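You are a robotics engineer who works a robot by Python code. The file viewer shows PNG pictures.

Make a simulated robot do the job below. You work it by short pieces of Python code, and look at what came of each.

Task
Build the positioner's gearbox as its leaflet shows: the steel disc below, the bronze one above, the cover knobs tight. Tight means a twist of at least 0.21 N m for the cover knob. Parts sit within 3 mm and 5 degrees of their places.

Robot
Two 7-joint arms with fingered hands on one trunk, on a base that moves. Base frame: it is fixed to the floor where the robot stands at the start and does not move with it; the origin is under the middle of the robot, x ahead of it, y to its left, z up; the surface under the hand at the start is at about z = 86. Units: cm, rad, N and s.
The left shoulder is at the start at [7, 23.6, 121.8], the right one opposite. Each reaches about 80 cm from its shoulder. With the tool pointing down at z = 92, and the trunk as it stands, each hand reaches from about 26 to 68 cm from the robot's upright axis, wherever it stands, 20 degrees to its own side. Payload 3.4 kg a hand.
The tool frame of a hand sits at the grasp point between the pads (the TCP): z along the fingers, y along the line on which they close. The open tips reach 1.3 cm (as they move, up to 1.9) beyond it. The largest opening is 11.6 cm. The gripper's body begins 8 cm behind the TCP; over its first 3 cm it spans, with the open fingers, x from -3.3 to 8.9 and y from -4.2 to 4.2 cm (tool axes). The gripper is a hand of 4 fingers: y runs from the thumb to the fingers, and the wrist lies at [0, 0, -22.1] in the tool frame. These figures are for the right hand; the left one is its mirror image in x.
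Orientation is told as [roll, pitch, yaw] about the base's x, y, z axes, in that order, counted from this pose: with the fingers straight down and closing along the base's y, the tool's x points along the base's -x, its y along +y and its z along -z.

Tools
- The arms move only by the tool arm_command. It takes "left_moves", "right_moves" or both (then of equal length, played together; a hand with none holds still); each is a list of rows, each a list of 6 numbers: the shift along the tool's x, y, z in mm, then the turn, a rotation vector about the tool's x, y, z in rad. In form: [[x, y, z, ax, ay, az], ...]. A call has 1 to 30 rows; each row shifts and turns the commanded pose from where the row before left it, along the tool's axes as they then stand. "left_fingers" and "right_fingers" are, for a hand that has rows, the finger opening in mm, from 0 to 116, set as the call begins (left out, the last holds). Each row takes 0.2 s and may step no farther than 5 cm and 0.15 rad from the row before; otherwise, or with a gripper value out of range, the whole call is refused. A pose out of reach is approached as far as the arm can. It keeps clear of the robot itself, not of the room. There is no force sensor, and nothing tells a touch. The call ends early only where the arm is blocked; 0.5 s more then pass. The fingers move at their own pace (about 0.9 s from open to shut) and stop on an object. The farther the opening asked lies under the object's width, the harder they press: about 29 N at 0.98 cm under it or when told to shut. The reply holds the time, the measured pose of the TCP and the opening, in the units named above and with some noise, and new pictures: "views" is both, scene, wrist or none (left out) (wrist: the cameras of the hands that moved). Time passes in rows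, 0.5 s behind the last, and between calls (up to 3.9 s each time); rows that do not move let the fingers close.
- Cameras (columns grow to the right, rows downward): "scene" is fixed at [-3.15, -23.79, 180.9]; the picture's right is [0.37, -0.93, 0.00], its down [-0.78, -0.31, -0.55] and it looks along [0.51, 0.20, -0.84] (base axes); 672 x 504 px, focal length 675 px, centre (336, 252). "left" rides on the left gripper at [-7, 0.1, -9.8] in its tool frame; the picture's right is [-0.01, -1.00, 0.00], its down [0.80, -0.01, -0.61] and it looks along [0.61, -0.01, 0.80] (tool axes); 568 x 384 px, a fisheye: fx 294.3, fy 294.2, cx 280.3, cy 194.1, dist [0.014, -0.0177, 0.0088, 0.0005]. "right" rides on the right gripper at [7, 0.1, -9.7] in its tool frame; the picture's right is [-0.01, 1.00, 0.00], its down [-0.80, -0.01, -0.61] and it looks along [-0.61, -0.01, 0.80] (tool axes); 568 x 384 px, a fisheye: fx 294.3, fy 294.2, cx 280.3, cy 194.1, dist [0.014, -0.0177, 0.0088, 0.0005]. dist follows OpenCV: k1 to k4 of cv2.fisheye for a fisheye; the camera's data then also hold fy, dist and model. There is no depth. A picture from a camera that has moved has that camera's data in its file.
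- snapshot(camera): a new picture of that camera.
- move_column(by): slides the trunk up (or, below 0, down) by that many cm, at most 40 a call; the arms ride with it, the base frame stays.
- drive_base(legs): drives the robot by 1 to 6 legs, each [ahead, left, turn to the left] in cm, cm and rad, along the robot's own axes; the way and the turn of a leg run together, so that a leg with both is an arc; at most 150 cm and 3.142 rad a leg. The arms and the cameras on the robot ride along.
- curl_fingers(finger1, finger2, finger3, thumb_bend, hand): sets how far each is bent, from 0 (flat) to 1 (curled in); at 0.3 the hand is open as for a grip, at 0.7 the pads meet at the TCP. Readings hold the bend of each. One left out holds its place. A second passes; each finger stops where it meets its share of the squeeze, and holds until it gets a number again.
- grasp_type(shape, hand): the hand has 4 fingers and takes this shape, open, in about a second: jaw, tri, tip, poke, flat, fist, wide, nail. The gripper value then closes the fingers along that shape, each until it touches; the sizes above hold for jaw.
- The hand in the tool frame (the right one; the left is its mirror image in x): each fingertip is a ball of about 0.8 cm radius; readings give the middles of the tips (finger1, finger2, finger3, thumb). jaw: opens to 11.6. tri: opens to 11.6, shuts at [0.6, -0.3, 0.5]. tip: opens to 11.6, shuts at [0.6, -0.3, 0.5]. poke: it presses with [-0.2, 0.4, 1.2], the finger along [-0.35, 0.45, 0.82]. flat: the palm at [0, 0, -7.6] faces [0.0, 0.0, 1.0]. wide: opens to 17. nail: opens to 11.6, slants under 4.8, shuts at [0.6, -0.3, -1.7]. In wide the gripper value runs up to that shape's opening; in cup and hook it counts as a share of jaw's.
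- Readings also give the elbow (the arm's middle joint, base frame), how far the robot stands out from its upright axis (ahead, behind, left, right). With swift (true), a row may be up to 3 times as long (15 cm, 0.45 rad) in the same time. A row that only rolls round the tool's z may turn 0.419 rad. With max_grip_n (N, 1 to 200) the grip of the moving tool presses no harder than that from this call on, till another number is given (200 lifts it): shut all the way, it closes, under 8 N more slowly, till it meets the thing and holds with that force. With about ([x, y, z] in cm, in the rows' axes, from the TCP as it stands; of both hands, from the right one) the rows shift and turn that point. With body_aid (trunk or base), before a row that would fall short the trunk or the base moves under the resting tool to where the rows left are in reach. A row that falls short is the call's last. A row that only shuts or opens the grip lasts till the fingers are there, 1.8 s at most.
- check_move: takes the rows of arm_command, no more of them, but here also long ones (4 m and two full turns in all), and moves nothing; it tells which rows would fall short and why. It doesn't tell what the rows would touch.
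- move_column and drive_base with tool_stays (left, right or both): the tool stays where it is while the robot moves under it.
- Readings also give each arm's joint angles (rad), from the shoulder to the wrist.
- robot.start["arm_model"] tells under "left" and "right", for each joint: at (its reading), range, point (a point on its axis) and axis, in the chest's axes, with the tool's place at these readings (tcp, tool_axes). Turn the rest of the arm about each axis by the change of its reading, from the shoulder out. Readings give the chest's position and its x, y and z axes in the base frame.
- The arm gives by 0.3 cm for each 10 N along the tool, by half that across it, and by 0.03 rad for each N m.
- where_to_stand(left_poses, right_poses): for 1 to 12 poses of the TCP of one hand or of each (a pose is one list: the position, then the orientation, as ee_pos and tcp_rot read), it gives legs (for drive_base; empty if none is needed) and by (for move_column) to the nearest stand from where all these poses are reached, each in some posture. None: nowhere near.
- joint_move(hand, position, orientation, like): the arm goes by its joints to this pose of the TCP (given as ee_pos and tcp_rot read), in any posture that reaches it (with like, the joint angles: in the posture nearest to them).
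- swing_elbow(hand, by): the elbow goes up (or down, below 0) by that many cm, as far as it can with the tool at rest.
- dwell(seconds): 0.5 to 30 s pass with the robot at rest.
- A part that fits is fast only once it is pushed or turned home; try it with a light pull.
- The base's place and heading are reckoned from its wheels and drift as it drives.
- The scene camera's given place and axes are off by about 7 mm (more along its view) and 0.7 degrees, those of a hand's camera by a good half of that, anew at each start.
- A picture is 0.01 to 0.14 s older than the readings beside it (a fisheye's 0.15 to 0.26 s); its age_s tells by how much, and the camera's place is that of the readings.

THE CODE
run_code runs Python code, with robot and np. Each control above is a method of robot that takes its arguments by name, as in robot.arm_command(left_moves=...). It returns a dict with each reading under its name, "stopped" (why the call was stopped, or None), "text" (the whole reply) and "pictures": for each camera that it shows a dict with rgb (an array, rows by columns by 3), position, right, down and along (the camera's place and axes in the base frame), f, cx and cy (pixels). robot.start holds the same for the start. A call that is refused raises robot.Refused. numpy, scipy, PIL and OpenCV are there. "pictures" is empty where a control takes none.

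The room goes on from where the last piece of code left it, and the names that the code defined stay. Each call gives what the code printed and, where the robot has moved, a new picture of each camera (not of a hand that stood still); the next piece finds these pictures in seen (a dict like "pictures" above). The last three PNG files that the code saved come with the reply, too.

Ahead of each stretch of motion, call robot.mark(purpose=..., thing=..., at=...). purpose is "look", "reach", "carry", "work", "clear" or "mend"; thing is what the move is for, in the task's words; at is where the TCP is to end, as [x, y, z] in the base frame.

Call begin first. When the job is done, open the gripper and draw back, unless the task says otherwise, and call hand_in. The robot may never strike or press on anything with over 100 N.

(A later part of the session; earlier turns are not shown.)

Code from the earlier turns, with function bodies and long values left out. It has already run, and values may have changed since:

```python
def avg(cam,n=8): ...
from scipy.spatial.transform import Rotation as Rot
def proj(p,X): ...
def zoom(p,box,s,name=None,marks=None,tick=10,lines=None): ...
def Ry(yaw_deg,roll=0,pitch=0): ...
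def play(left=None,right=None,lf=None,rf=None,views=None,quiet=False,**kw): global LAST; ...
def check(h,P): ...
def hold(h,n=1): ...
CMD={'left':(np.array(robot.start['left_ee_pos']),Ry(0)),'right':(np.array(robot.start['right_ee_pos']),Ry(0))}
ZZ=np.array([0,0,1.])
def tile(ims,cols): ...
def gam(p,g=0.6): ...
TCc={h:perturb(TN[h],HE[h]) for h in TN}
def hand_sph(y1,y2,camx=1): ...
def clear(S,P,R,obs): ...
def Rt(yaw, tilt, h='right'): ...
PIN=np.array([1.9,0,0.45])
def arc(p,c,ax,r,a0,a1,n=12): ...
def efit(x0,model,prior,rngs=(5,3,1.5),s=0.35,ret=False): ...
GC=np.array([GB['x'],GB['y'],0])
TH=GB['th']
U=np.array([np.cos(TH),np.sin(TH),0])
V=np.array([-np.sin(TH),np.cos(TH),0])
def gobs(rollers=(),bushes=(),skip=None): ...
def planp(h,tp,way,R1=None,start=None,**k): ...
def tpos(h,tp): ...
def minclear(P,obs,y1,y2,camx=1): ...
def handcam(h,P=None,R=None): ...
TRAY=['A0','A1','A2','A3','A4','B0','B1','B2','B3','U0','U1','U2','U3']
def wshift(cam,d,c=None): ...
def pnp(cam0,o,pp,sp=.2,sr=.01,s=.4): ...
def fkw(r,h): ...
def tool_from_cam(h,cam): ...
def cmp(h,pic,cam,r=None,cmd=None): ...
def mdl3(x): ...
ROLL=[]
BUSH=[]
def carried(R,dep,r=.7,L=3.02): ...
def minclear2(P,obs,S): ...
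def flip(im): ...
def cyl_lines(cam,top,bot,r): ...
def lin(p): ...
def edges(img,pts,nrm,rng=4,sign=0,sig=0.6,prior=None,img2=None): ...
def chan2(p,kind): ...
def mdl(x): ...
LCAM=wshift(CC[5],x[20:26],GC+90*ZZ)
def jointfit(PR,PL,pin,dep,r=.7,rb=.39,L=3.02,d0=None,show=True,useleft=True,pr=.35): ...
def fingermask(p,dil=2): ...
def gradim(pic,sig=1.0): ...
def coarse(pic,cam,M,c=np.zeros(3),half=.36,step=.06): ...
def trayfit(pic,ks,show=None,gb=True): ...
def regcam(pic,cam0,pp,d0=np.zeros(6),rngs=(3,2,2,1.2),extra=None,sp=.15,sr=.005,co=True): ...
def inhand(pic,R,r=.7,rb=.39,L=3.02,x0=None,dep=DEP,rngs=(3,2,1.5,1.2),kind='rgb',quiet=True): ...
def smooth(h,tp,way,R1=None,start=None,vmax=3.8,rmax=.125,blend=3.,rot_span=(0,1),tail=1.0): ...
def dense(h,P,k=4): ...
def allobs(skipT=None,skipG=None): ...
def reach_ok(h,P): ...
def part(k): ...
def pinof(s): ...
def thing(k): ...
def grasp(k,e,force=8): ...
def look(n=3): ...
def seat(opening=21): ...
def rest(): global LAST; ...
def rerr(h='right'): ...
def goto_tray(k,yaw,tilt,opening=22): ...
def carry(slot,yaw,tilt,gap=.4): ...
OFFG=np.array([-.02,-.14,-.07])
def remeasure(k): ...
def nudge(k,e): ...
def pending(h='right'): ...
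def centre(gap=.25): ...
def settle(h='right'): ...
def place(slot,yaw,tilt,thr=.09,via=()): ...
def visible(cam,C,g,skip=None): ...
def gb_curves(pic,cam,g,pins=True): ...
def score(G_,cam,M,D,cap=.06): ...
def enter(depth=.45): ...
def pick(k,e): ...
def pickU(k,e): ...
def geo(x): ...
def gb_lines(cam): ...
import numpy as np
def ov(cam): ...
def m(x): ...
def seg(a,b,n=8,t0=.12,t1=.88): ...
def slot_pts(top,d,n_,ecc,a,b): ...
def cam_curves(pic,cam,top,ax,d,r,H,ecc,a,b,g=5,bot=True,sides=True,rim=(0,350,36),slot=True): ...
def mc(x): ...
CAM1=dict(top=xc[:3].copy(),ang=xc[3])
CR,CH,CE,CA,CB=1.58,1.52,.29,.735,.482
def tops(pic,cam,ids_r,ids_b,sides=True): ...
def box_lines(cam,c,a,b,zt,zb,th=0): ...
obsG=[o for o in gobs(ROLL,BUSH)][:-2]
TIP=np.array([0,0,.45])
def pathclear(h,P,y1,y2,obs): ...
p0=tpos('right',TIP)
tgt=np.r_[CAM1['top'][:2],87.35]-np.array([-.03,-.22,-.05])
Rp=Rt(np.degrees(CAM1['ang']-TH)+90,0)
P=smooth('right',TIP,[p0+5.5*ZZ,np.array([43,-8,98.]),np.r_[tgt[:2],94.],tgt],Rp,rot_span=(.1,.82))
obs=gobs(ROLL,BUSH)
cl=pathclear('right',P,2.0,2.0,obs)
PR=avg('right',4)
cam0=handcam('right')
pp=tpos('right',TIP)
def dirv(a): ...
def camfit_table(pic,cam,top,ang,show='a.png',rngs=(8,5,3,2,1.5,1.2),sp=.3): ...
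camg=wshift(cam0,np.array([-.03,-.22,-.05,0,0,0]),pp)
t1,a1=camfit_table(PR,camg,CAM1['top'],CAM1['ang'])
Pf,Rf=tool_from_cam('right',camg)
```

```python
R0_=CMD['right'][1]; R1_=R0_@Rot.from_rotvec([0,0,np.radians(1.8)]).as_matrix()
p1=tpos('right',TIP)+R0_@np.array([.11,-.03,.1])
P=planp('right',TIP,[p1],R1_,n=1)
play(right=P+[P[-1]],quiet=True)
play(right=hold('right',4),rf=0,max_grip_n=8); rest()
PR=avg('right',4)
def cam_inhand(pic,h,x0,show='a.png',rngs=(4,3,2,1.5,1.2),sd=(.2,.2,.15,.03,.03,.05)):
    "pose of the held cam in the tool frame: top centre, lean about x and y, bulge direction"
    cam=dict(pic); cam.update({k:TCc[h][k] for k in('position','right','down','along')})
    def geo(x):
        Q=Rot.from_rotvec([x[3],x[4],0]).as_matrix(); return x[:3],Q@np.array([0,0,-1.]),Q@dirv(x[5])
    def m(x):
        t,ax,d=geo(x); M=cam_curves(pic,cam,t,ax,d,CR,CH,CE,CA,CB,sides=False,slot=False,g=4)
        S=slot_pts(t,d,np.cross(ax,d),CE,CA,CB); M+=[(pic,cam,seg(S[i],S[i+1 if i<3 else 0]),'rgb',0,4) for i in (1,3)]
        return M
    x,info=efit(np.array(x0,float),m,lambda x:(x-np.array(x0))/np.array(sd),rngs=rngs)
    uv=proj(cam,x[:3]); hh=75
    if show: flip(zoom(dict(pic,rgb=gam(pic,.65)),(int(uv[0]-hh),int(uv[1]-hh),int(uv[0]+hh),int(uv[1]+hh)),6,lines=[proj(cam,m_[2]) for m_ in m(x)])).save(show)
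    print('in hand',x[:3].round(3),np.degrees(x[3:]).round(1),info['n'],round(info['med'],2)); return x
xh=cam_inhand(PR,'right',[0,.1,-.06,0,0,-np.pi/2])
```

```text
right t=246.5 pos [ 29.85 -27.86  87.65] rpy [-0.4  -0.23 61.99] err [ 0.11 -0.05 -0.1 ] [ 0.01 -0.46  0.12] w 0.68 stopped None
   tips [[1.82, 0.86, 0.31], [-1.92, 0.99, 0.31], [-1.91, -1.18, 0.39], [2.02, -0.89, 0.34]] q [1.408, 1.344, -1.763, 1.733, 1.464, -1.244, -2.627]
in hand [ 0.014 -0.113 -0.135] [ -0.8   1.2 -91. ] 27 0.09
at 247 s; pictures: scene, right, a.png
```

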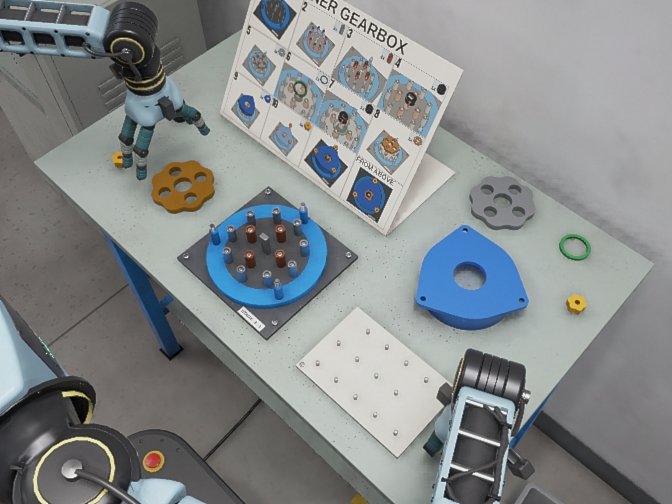

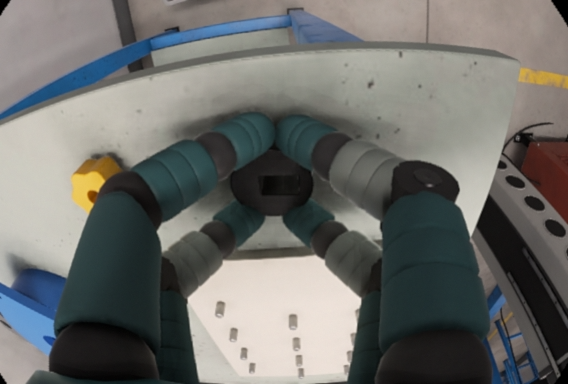

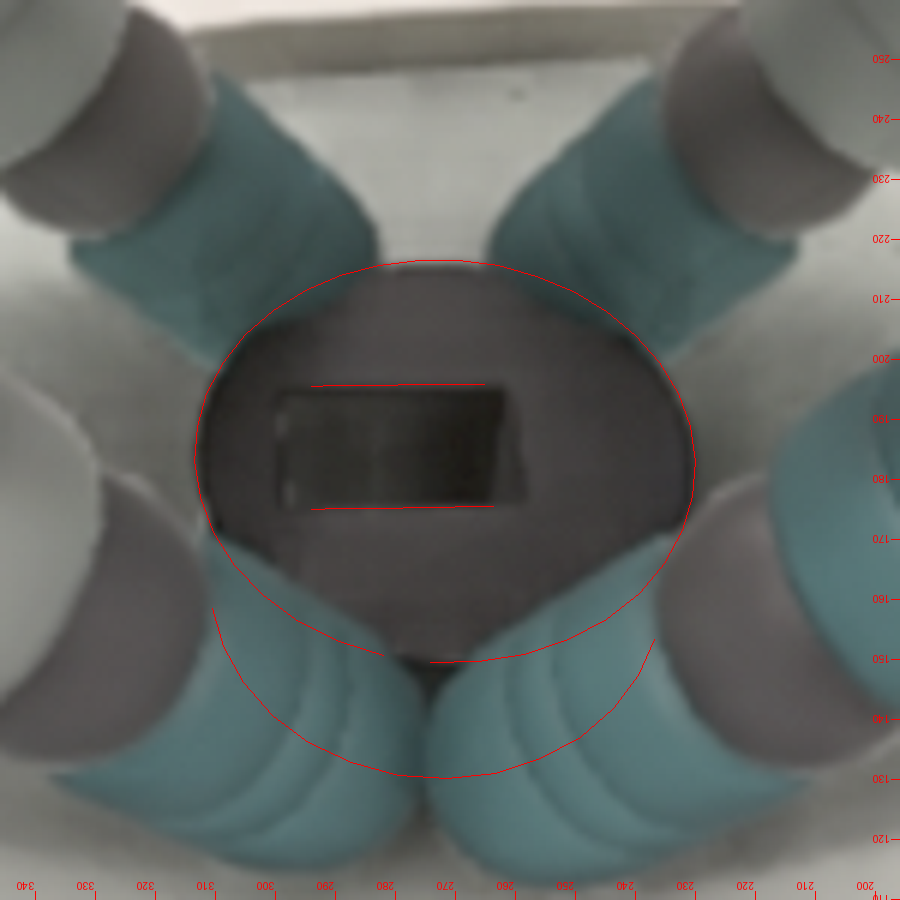

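```python
SH=np.r_[(GC+.03*V)[:2],92.45]
def slotb(x): return x[:3]-CE*dirv(x[5])+np.array([0,0,CH])
def Rfor(ang_tool,ang_world):
    "upright tool orientation for which the tool-frame direction ang_tool points along ang_world"
    R=Ry(0); w=R@dirv(ang_tool); return Rot.from_rotvec([0,0,ang_world-np.arctan2(w[1],w[0])]).as_matrix()@R
R1_=Rfor(xh[5],TH-np.pi/2); tp=slotb(xh); print(tp,np.degrees(Rot.from_matrix(R1_@Rt(0,0).T).as_rotvec()))
p0=tpos('right',tp); tgt=SH+.45*ZZ-np.array([-.02,-.14,-.1])
P=smooth('right',tp,[p0+5*ZZ,np.array([42,-8,95.5]),np.r_[tgt[:2],95.5],tgt],R1_,rot_span=(.1,.85),blend=2.5)
print(len(P),check('right',P)); print(np.array([p_[0]+p_[1]@tp for p_ in P]).round(1)[-8:])
robot.mark(purpose='carry',thing='black cam (lower)',at=[float(v) for v in P[-1][0]])
play(right=P+[P[-1]]); rest(); print(rerr().round(2),pending())
PR=avg('right',4); PL=avg('left',4); xh=cam_inhand(PR,'right',xh,show='b.png')
cam0=handcam('right'); pp=tpos('right',TIP)
flip(zoom(PR,(0,0,568,384),3,lines=gb_lines(wshift(cam0,np.r_[OFFG,0,0,0],pp)))).save('a.png')
```

```text
[0.0191236  0.17652428 1.38475303] [ 0.          0.         -1.02868006]
19 every row is in reach
right fingertips at the last pose, as now bent (base frame): [[48.1, 11.1, 94.0], [51.6, 9.7, 94.0], [50.7, 7.7, 93.9], [47.3, 9.7, 94.0]]
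[[44.  -3.2 95.5]
 [45.1 -0.5 95.5]
 [46.3  2.2 95.5]
 [47.4  4.9 95.5]
 [48.5  7.6 95.5]
 [49.3  9.4 94.7]
 [49.5  9.8 93.5]
 [49.5  9.8 93. ]]
right t=251.3 pos [49.26  9.65 94.22] rpy [  0.11  -0.23 -23.72] err [-0.15  0.03 -0.16] [ 0.01 -0.26  0.06] w 0.68 stopped None
   tips [[1.82, 0.86, 0.31], [-1.92, 0.99, 0.31], [-1.91, -1.18, 0.39], [1.95, -0.7, 0.33]] q [1.466, 0.215, -1.642, 1.443, 1.485, -1.477, -0.305]
[-0.12  0.27 -0.07] [-0.17481655  0.27481268  0.        ]
in hand [ 0.057 -0.134 -0.196] [ -1.8   1.7 -92.6] 29 0.1
at 252 s; pictures: scene, right, b.png, a.png
```

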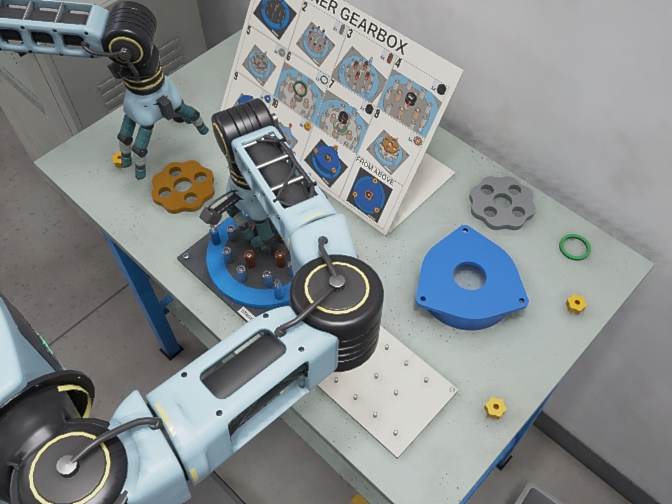

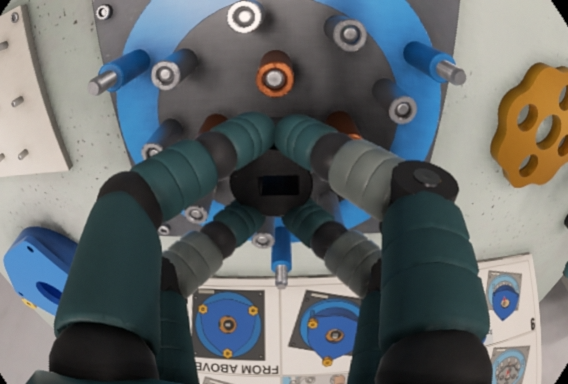

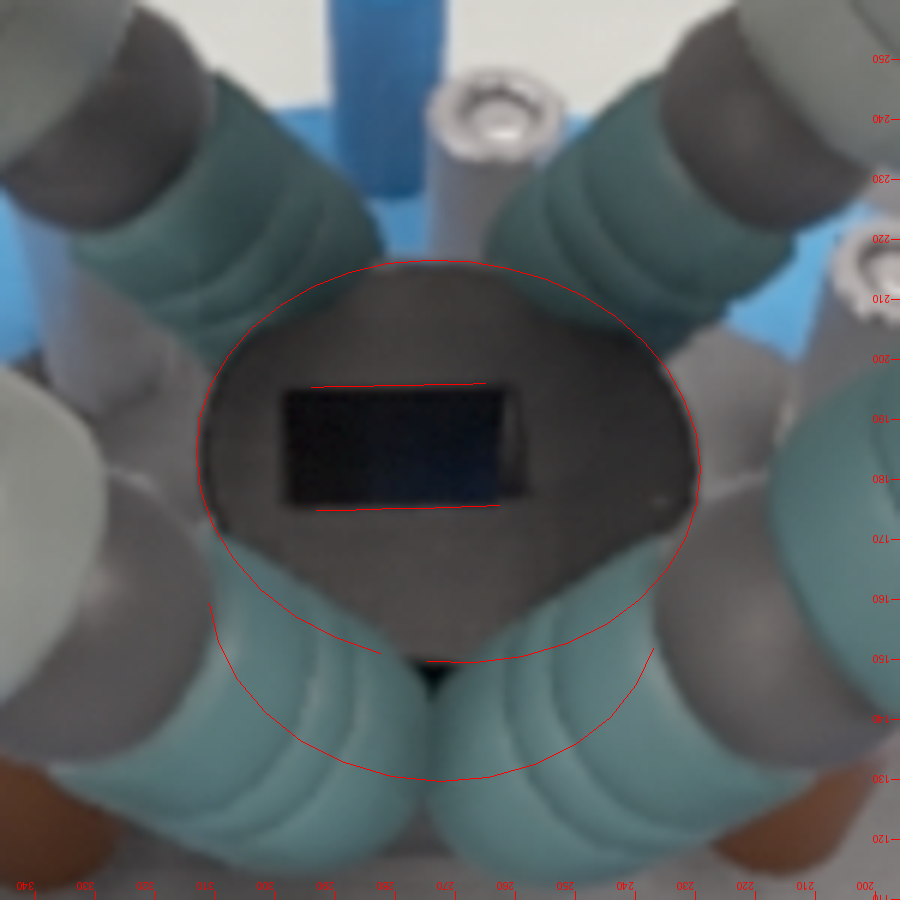

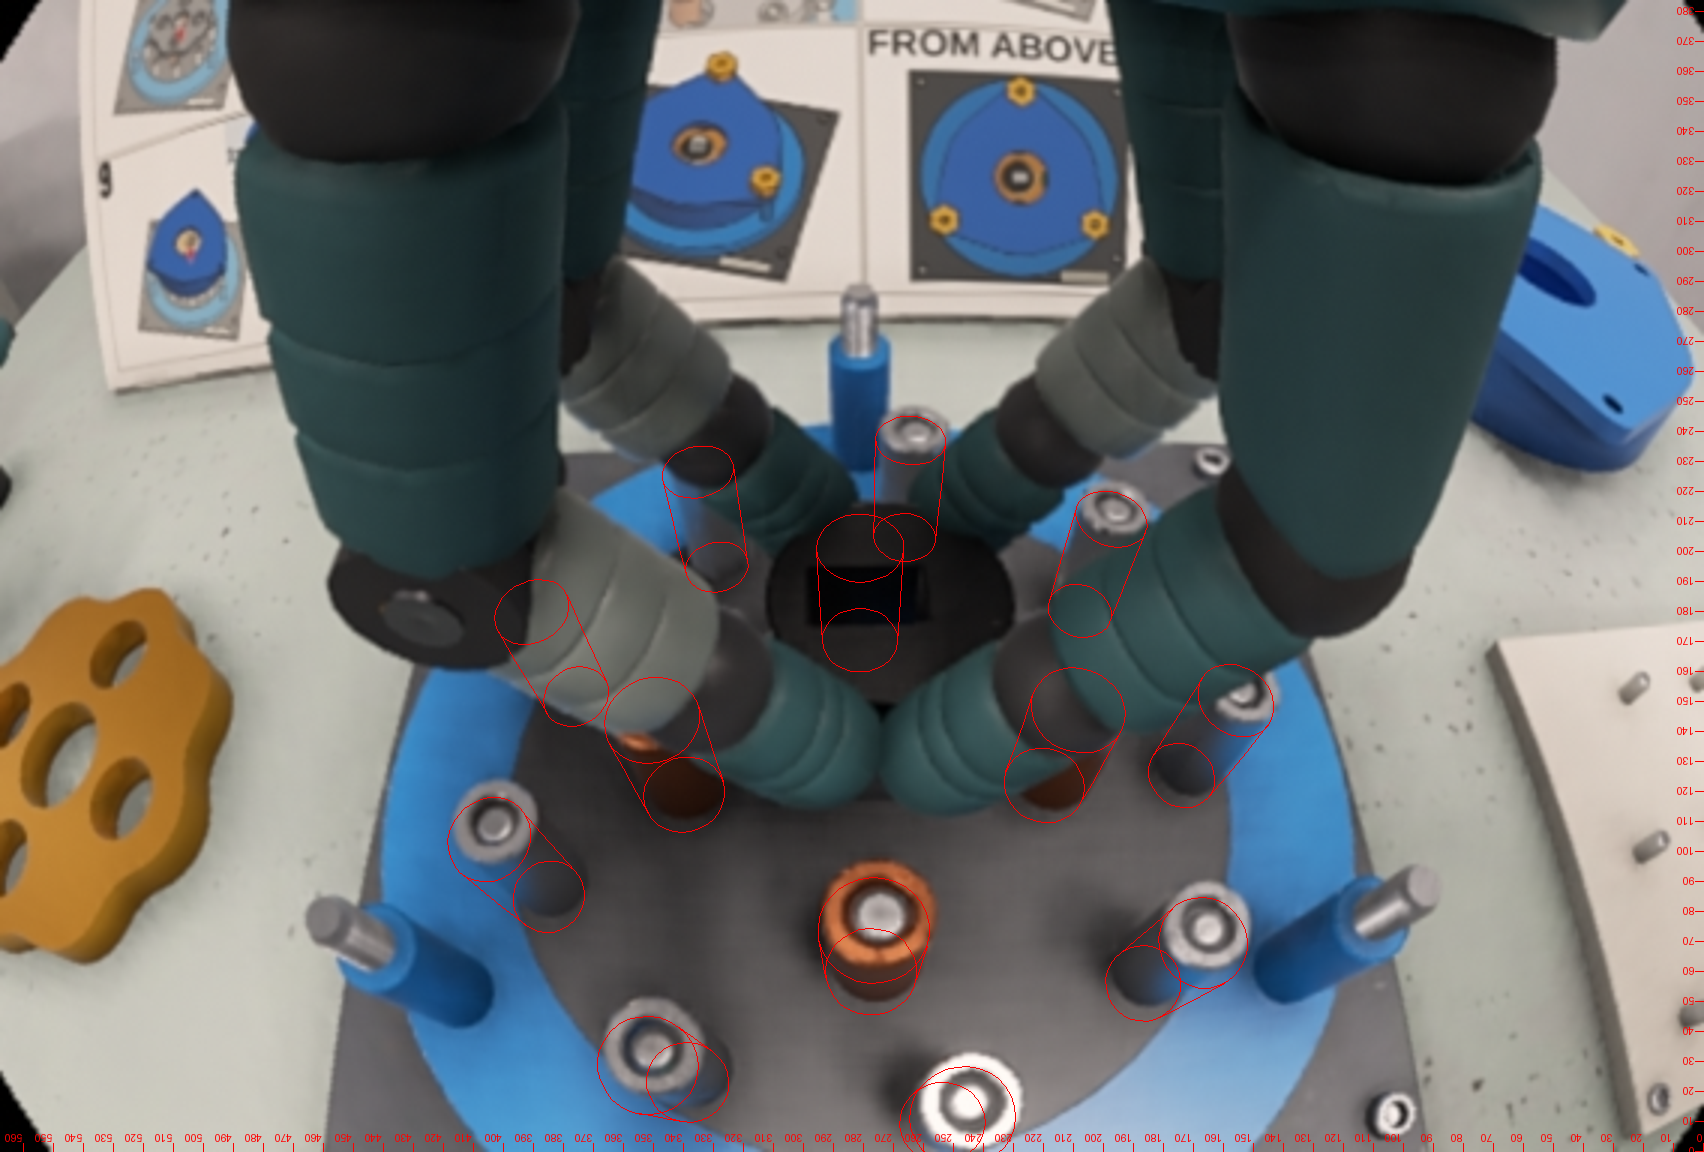

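```python
def regright(pic,d0=None,h='right'):
    cam0=handcam(h); pp=tpos(h,TIP)
    d0=np.r_[OFFG+pending(h),0,0,0] if d0 is None else d0
    x,info,cam=regcam(pic,cam0,pp,d0); print('reg',x.round(3),info['n'],round(info['med'],2)); return x,cam
def camlines(cam,top,ax,d):
    S=slot_pts(top,d,np.cross(ax,d),CE,CA,CB)
    return cyl_lines(cam,top,top-CH*ax,CR)
def camlook(h='right',other='left',ocam=None,zsh=92.45):
    global xh,PR,PL
    PR=avg(h,4); PL=avg(other,4); xh=cam_inhand(PR,h,xh,show='b.png')
    x,cam=regright(PR,h=h); Pf,Rf=tool_from_cam(h,cam)
    top=Pf+Rf@xh[:3]; d=Rf@dirv(xh[5]); ax=-Rf[:,2]; sb=top-CE*d-CH*ax; e=sb-SH
    print('slot bottom - shaft top: U %.3f V %.3f z %.3f  bulge angle %.1f tilt'%(e@U,e@V,e[2],np.degrees(np.arctan2(d@V,d@U))),np.degrees([ax@U,ax@V]).round(1))
    xl,il,caml=regcam(PL,ocam or LCAM,GC+90*ZZ,rngs=(2,1.5,1.5,1.2),sp=.04,sr=.0015); c=proj(caml,SH).astype(int); q=dict(PL,rgb=gam(PL,.6))
    box=(c[0]-32,c[1]-30,c[0]+32,c[1]+26)
    tile([flip(zoom(q,box,13,lines=cyl_lines(caml,top,top-CH*ax,CR)+box_lines(caml,SH,.68,.43,92.45,88.1))),flip(zoom(q,box,13))],2).save('a.png')
    flip(zoom(PR,(60,0,500,300),3.5,lines=gb_lines(cam))).save('c.png')
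    return e,d,x
e,d,x=camlook()
```

```text
in hand [ 0.068 -0.135 -0.213] [ -2.2   1.8 -93.1] 30 0.12
reg [-0.186  0.045 -0.12  -0.001 -0.002  0.004] 206 0.31
slot bottom - shaft top: U -0.288 V 0.085 z 0.508  bulge angle -87.7 tilt [-0.1  0. ]
at 252 s; pictures: b.png, a.png, c.png
```

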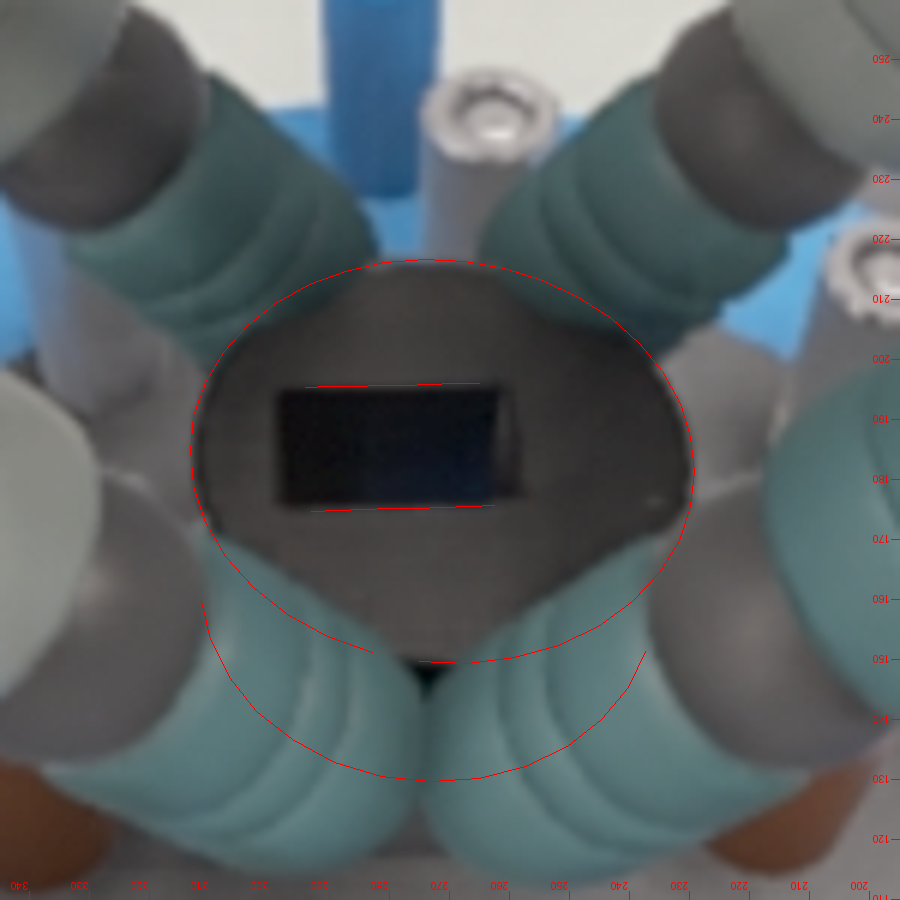

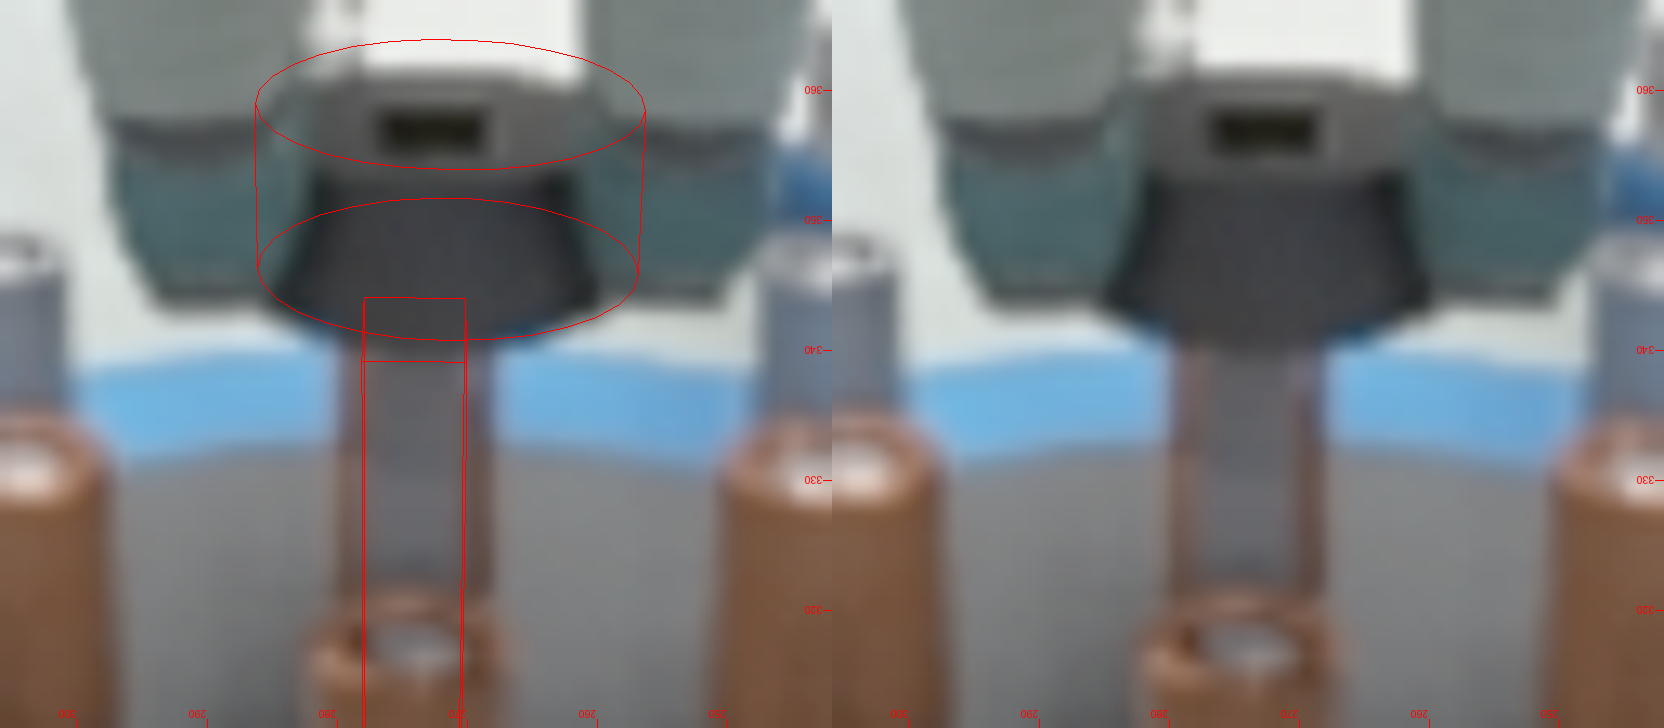

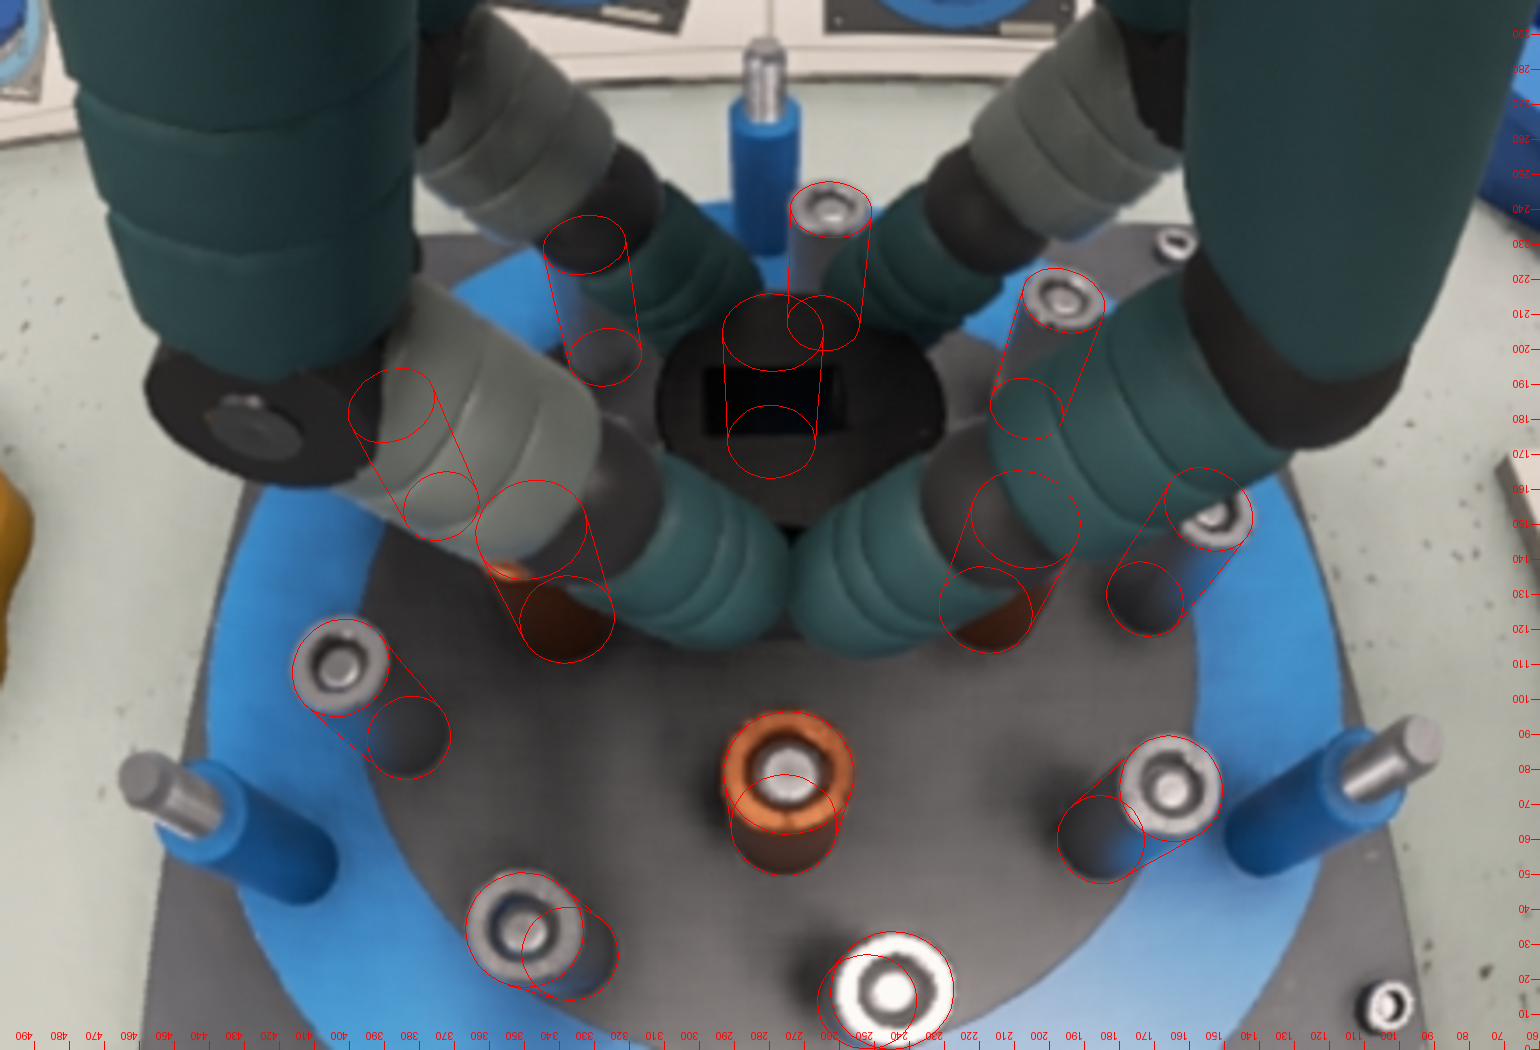

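```python
XH0=np.array([0,-.12,-.06,0,0,np.radians(-91.5)])
def camlook(h='right',other='left',ocam=None,x0=None,dslot=(0,2)):
    global xh,PR,PL
    PR=avg(h,4); PL=avg(other,6)
    x,cam=regright(PR,h=h); Pf,Rf=tool_from_cam(h,cam)
    xl,il,caml=regcam(PL,ocam or LCAM,GC+90*ZZ,rngs=(2,1.5,1.5,1.2),sp=.04,sr=.0015)
    def geo(y):
        Q=Rf@Rot.from_rotvec([y[3],y[4],0]).as_matrix(); return Pf+Rf@y[:3],Q@np.array([0,0,-1.]),Q@dirv(y[5])
    def m(y):
        t,ax,d=geo(y); S=slot_pts(t,d,np.cross(ax,d),CE,CA,CB)
        M=[(PR,cam,arc(cam,t,ax,CR+y[6],a0,a1,n),'rgb',0,4) for a0,a1,n in((80,118,8),(242,280,8),(170,190,4))]
        M+=[(PR,cam,seg(S[i],S[(i+1)%4]),'rgb',0,4) for i in (1,3)]
        M+=[(PL,caml,seg(S[i],S[(i+1)%4],5,.25,.75),'rgb',0,6) for i in (1,3)]
        M+=[(PL,caml,arc(caml,t-CH*ax,ax,CR,a0,a1,6),'rgb',0,10) for a0,a1 in((25,50),(-50,-25))]
        return M
    y,info=efit(np.r_[XH0 if x0 is None else x0,0],m,lambda y:np.r_[(y[:6]-XH0)/np.array([.1,.1,.08,.012,.008,.04]),y[6]/.03],rngs=(2.5,2,1.5,1.2))
    xh=y[:6]; top,ax,d=geo(y); sb=top-CE*d-CH*ax; e=sb-SH
    print('in hand',y[:3].round(3),np.degrees(y[3:6]).round(1),round(y[6],3),info['n'],round(info['med'],2))
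    print('slot bottom - shaft top: U %.3f V %.3f z %.3f  bulge angle %.1f tilt'%(e@U,e@V,e[2],np.degrees(np.arctan2(d@V,d@U))),np.degrees([ax@U,ax@V]).round(1))
    c=proj(caml,SH).astype(int); q=dict(PL,rgb=gam(PL,.6)); box=(c[0]-30,c[1]-28,c[0]+30,c[1]+26); S=slot_pts(top,d,np.cross(ax,d),CE,CA,CB)
    uv=proj(cam,top); hh=55
    tile([flip(zoom(q,box,11,lines=cyl_lines(caml,top,top-CH*ax,CR)+box_lines(caml,SH,.68,.43,92.45,88.1)+[proj(caml,np.array(S+S[:1]))])),flip(zoom(q,box,11)),
      flip(zoom(dict(PR,rgb=gam(PR,.6)),(int(uv[0]-hh),int(uv[1]-hh+5),int(uv[0]+hh),int(uv[1]+hh-6)),6,lines=cyl_lines(cam,top,top-CH*ax,CR)+[proj(cam,np.array(S+S[:1]))]))],3).save('a.png')
    return e,d,x
e,d,x=camlook(); print(pending())
```

```text
reg [-0.18   0.045 -0.123 -0.001 -0.002  0.003] 204 0.29
in hand [-0.063 -0.14  -0.031] [ -1.1   0.6 -92.1] 0.028 53 0.13
slot bottom - shaft top: U -0.163 V 0.110 z 0.329  bulge angle -88.7 tilt [ 0.5 -1.1]
[-0.17481655  0.27481268  0.        ]
at 252 s; pictures: a.png
```

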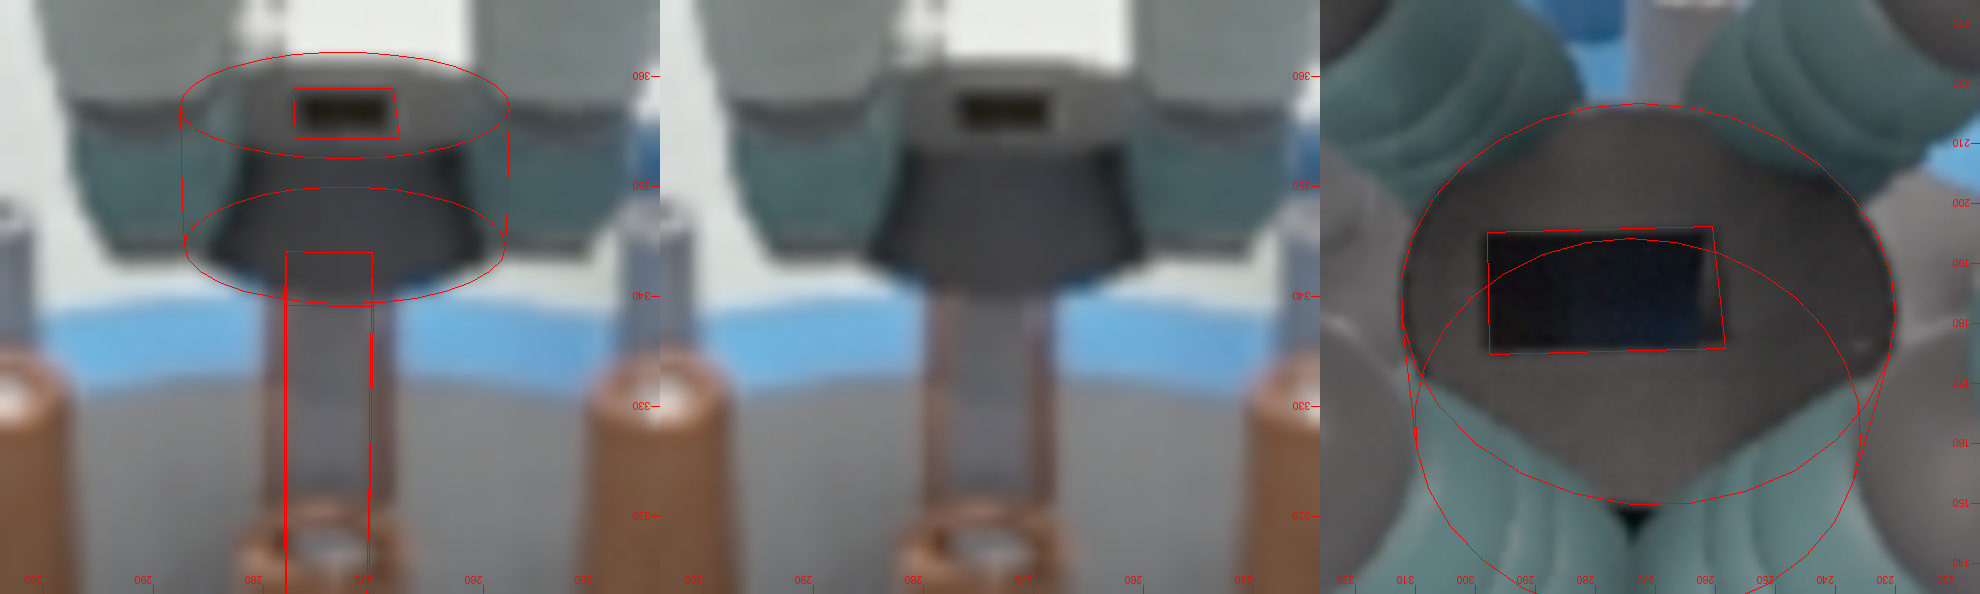

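```python
def correct(h,tp,dxyz,dyaw=0,n=1,hold_n=2):
    R1_=Rot.from_rotvec([0,0,dyaw]).as_matrix()@CMD[h][1]
    P=planp(h,tp,[tpos(h,tp)+dxyz],R1_,n=n); play(**{h:P+[P[-1]]*hold_n},quiet=True); rest(); print('reading err',rerr(h).round(2),pending(h).round(2))
correct('right',slotb(xh),np.array([-.04,.02,-.1]),np.radians(-1.2))
e,d,x=camlook()
```

```text
reading err [-0.12  0.14 -0.01] [-0.17  0.14  0.  ]
reg [-0.132  0.086 -0.065 -0.003 -0.003  0.006] 194 0.3
in hand [-0.06  -0.139 -0.032] [ -0.9   0.8 -91.6] 0.026 53 0.14
slot bottom - shaft top: U -0.182 V 0.165 z 0.286  bulge angle -90.3 tilt [ 0.5 -0.9]
at 253 s; pictures: scene, a.png
```

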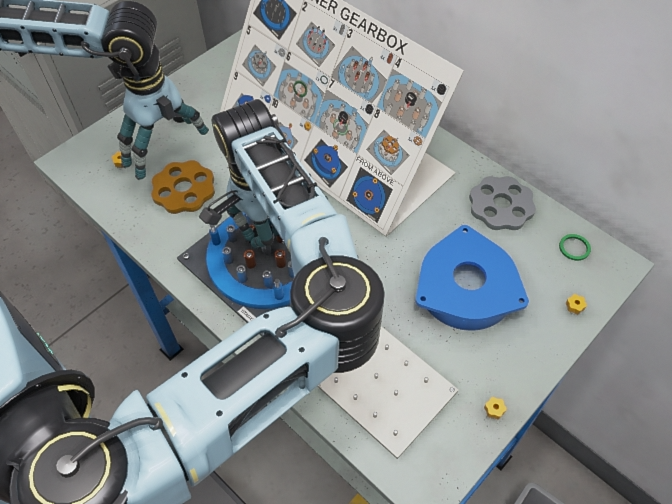

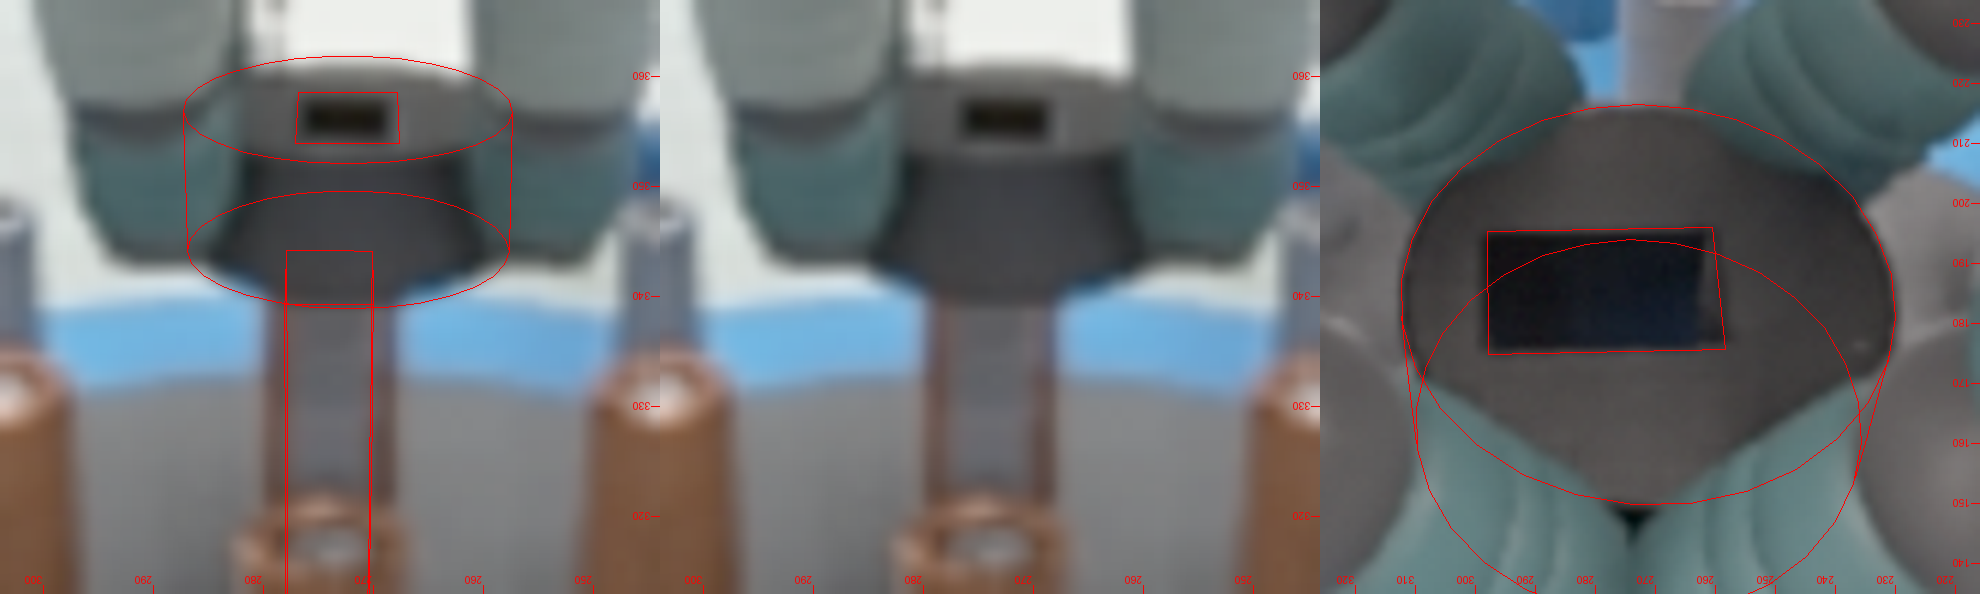

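```python
correct('right',slotb(xh),.165*U-.15*V)
e,d,x=camlook()
```

```text
reading err [ 0.   -0.07 -0.1 ] [0. 0. 0.]
reg [-0.124 -0.163 -0.132 -0.001 -0.007  0.006] 204 0.29
in hand [-0.067 -0.141 -0.016] [ -1.1   0.3 -91.6] 0.029 53 0.15
slot bottom - shaft top: U 0.111 V -0.207 z 0.205  bulge angle -90.3 tilt [-0.2 -1.2]
at 255 s; pictures: scene, right, a.png
```

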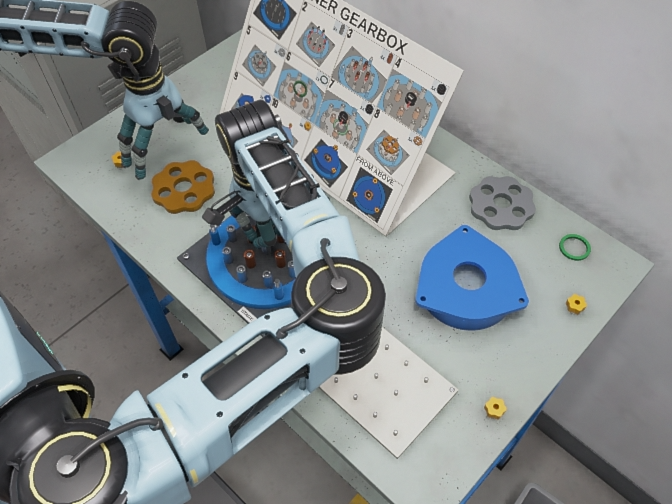

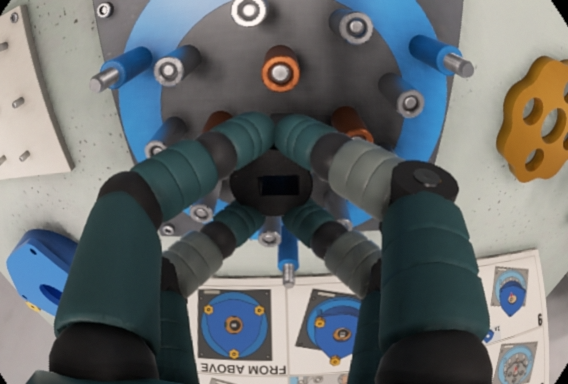

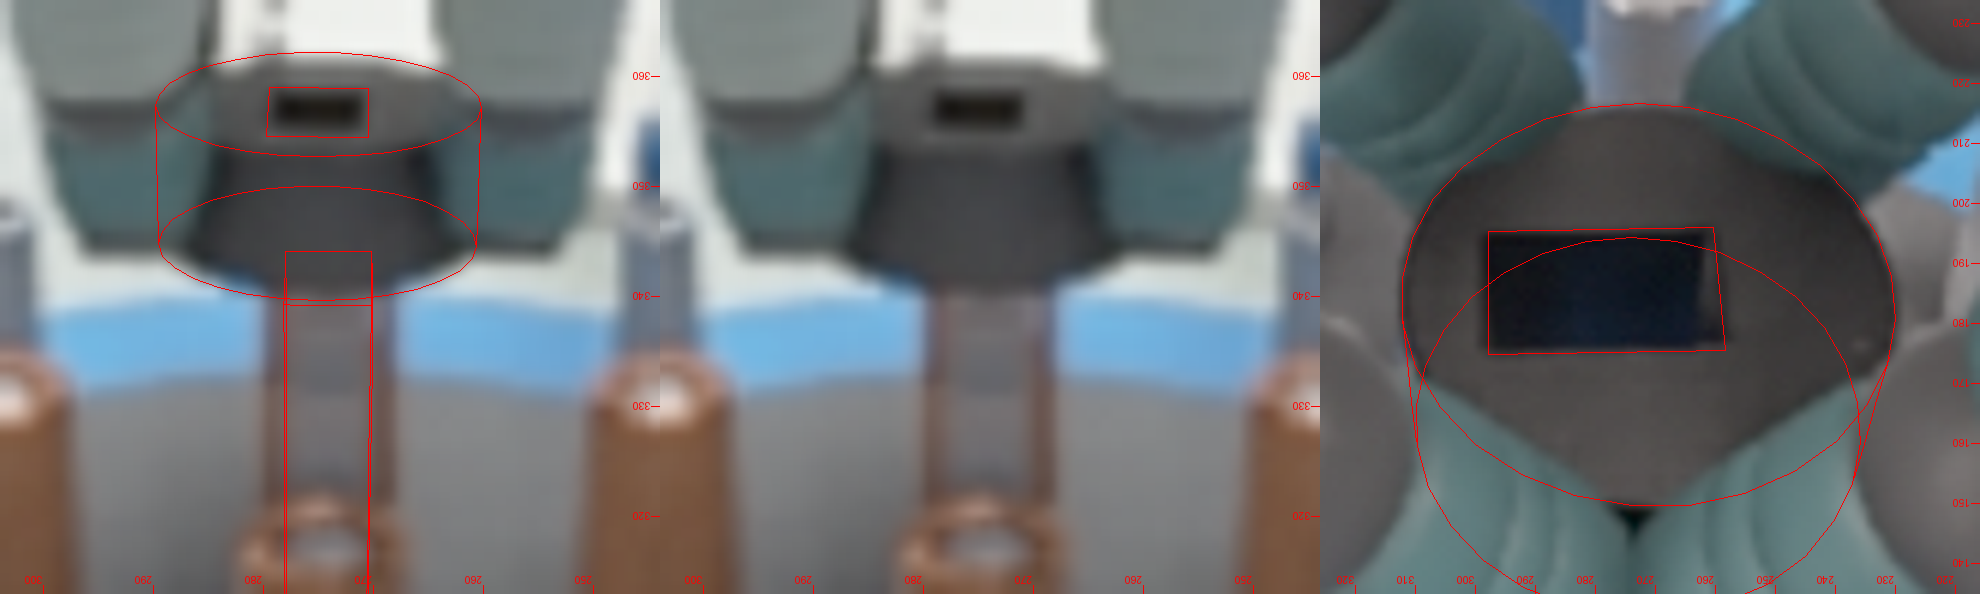

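```python
correct('right',slotb(xh),-.10*U+.19*V)
e,d,x=camlook()
if np.hypot(*e[:2])<.075 and not pending().any():
    tp=slotb(xh); p1=tpos('right',tp)-[e[0],e[1],0]
    P=planp('right',tp,[p1-(e[2]+.55)*ZZ],n=4,ease=False); play(right=P+[P[-1]]*2,quiet=True); rest(); print(rerr().round(2))
    e,d,x=camlook()
```

```text
reading err [ 0.12 -0.08 -0.12] [0. 0. 0.]
reg [-0.032 -0.101 -0.11  -0.002 -0.006  0.006] 194 0.29
in hand [-0.059 -0.14  -0.027] [ -0.8   0.8 -91.6] 0.025 55 0.1
slot bottom - shaft top: U 0.050 V 0.071 z 0.237  bulge angle -90.3 tilt [ 0.4 -0.9]
at 256 s; pictures: scene, a.png
```

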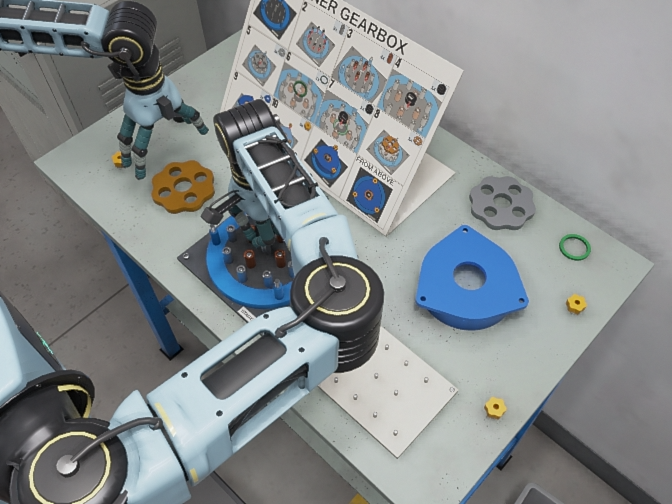

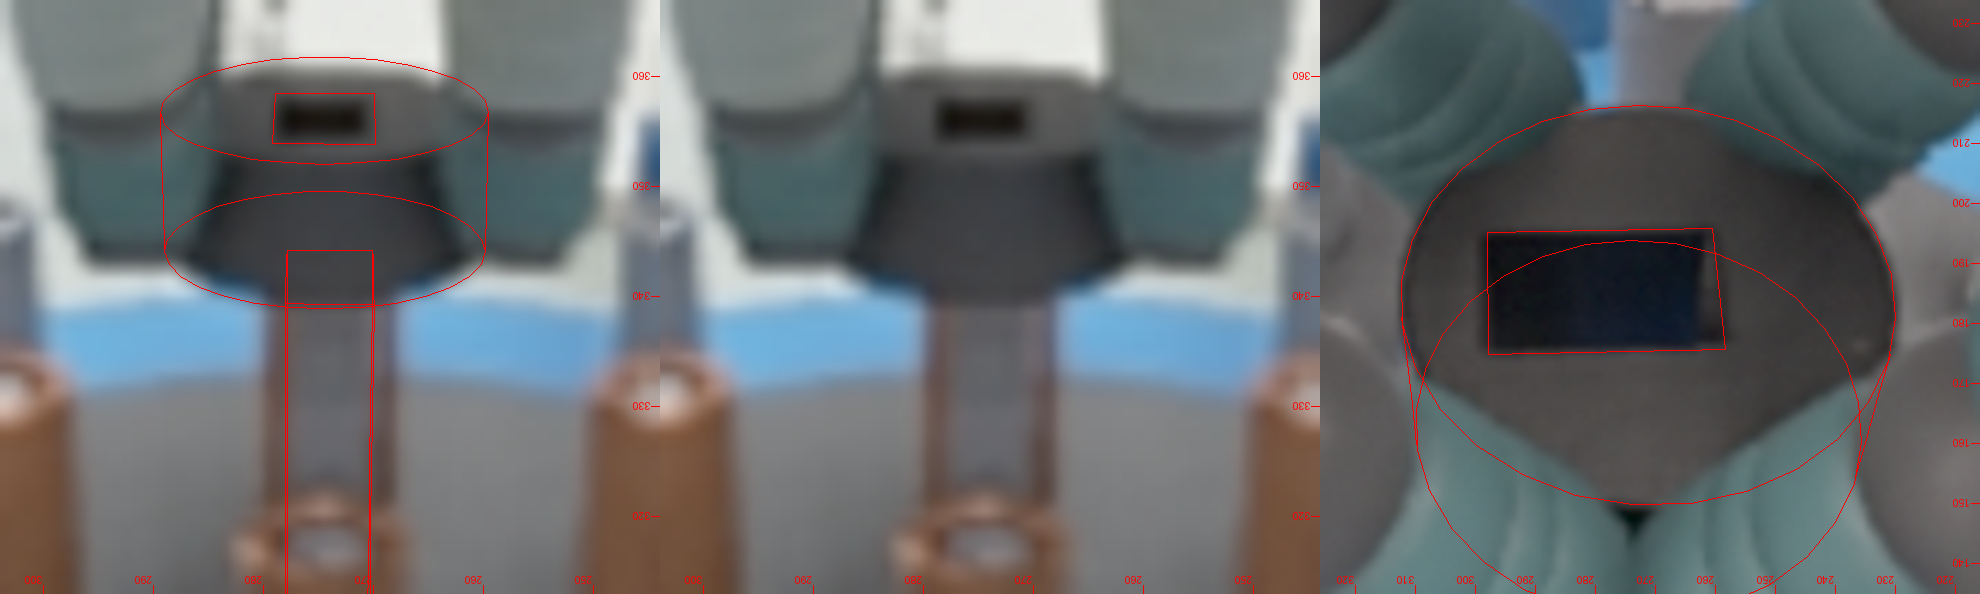

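```python
tp=slotb(xh); p1=tpos('right',tp)-.045*U-.045*V
P=planp('right',tp,[p1-.06*ZZ],n=1); P+=planp('right',tp,[p1-(e[2]+.55)*ZZ],n=3,ease=False,start=P[-1]); play(right=P+[P[-1]]*2,quiet=True); rest(); print(rerr().round(2))
e,d,x=camlook()
```

```text
[ 0.1  -0.06 -0.15]
reg [-0.041 -0.18  -0.199 -0.002 -0.003  0.006] 189 0.31
in hand [-0.047 -0.14  -0.05 ] [ -1.4   0.3 -92.2] 0.024 53 0.14
slot bottom - shaft top: U 0.023 V -0.037 z -0.613  bulge angle -89.7 tilt [ 0.  -1.4]
at 258 s; pictures: scene, right, a.png
```

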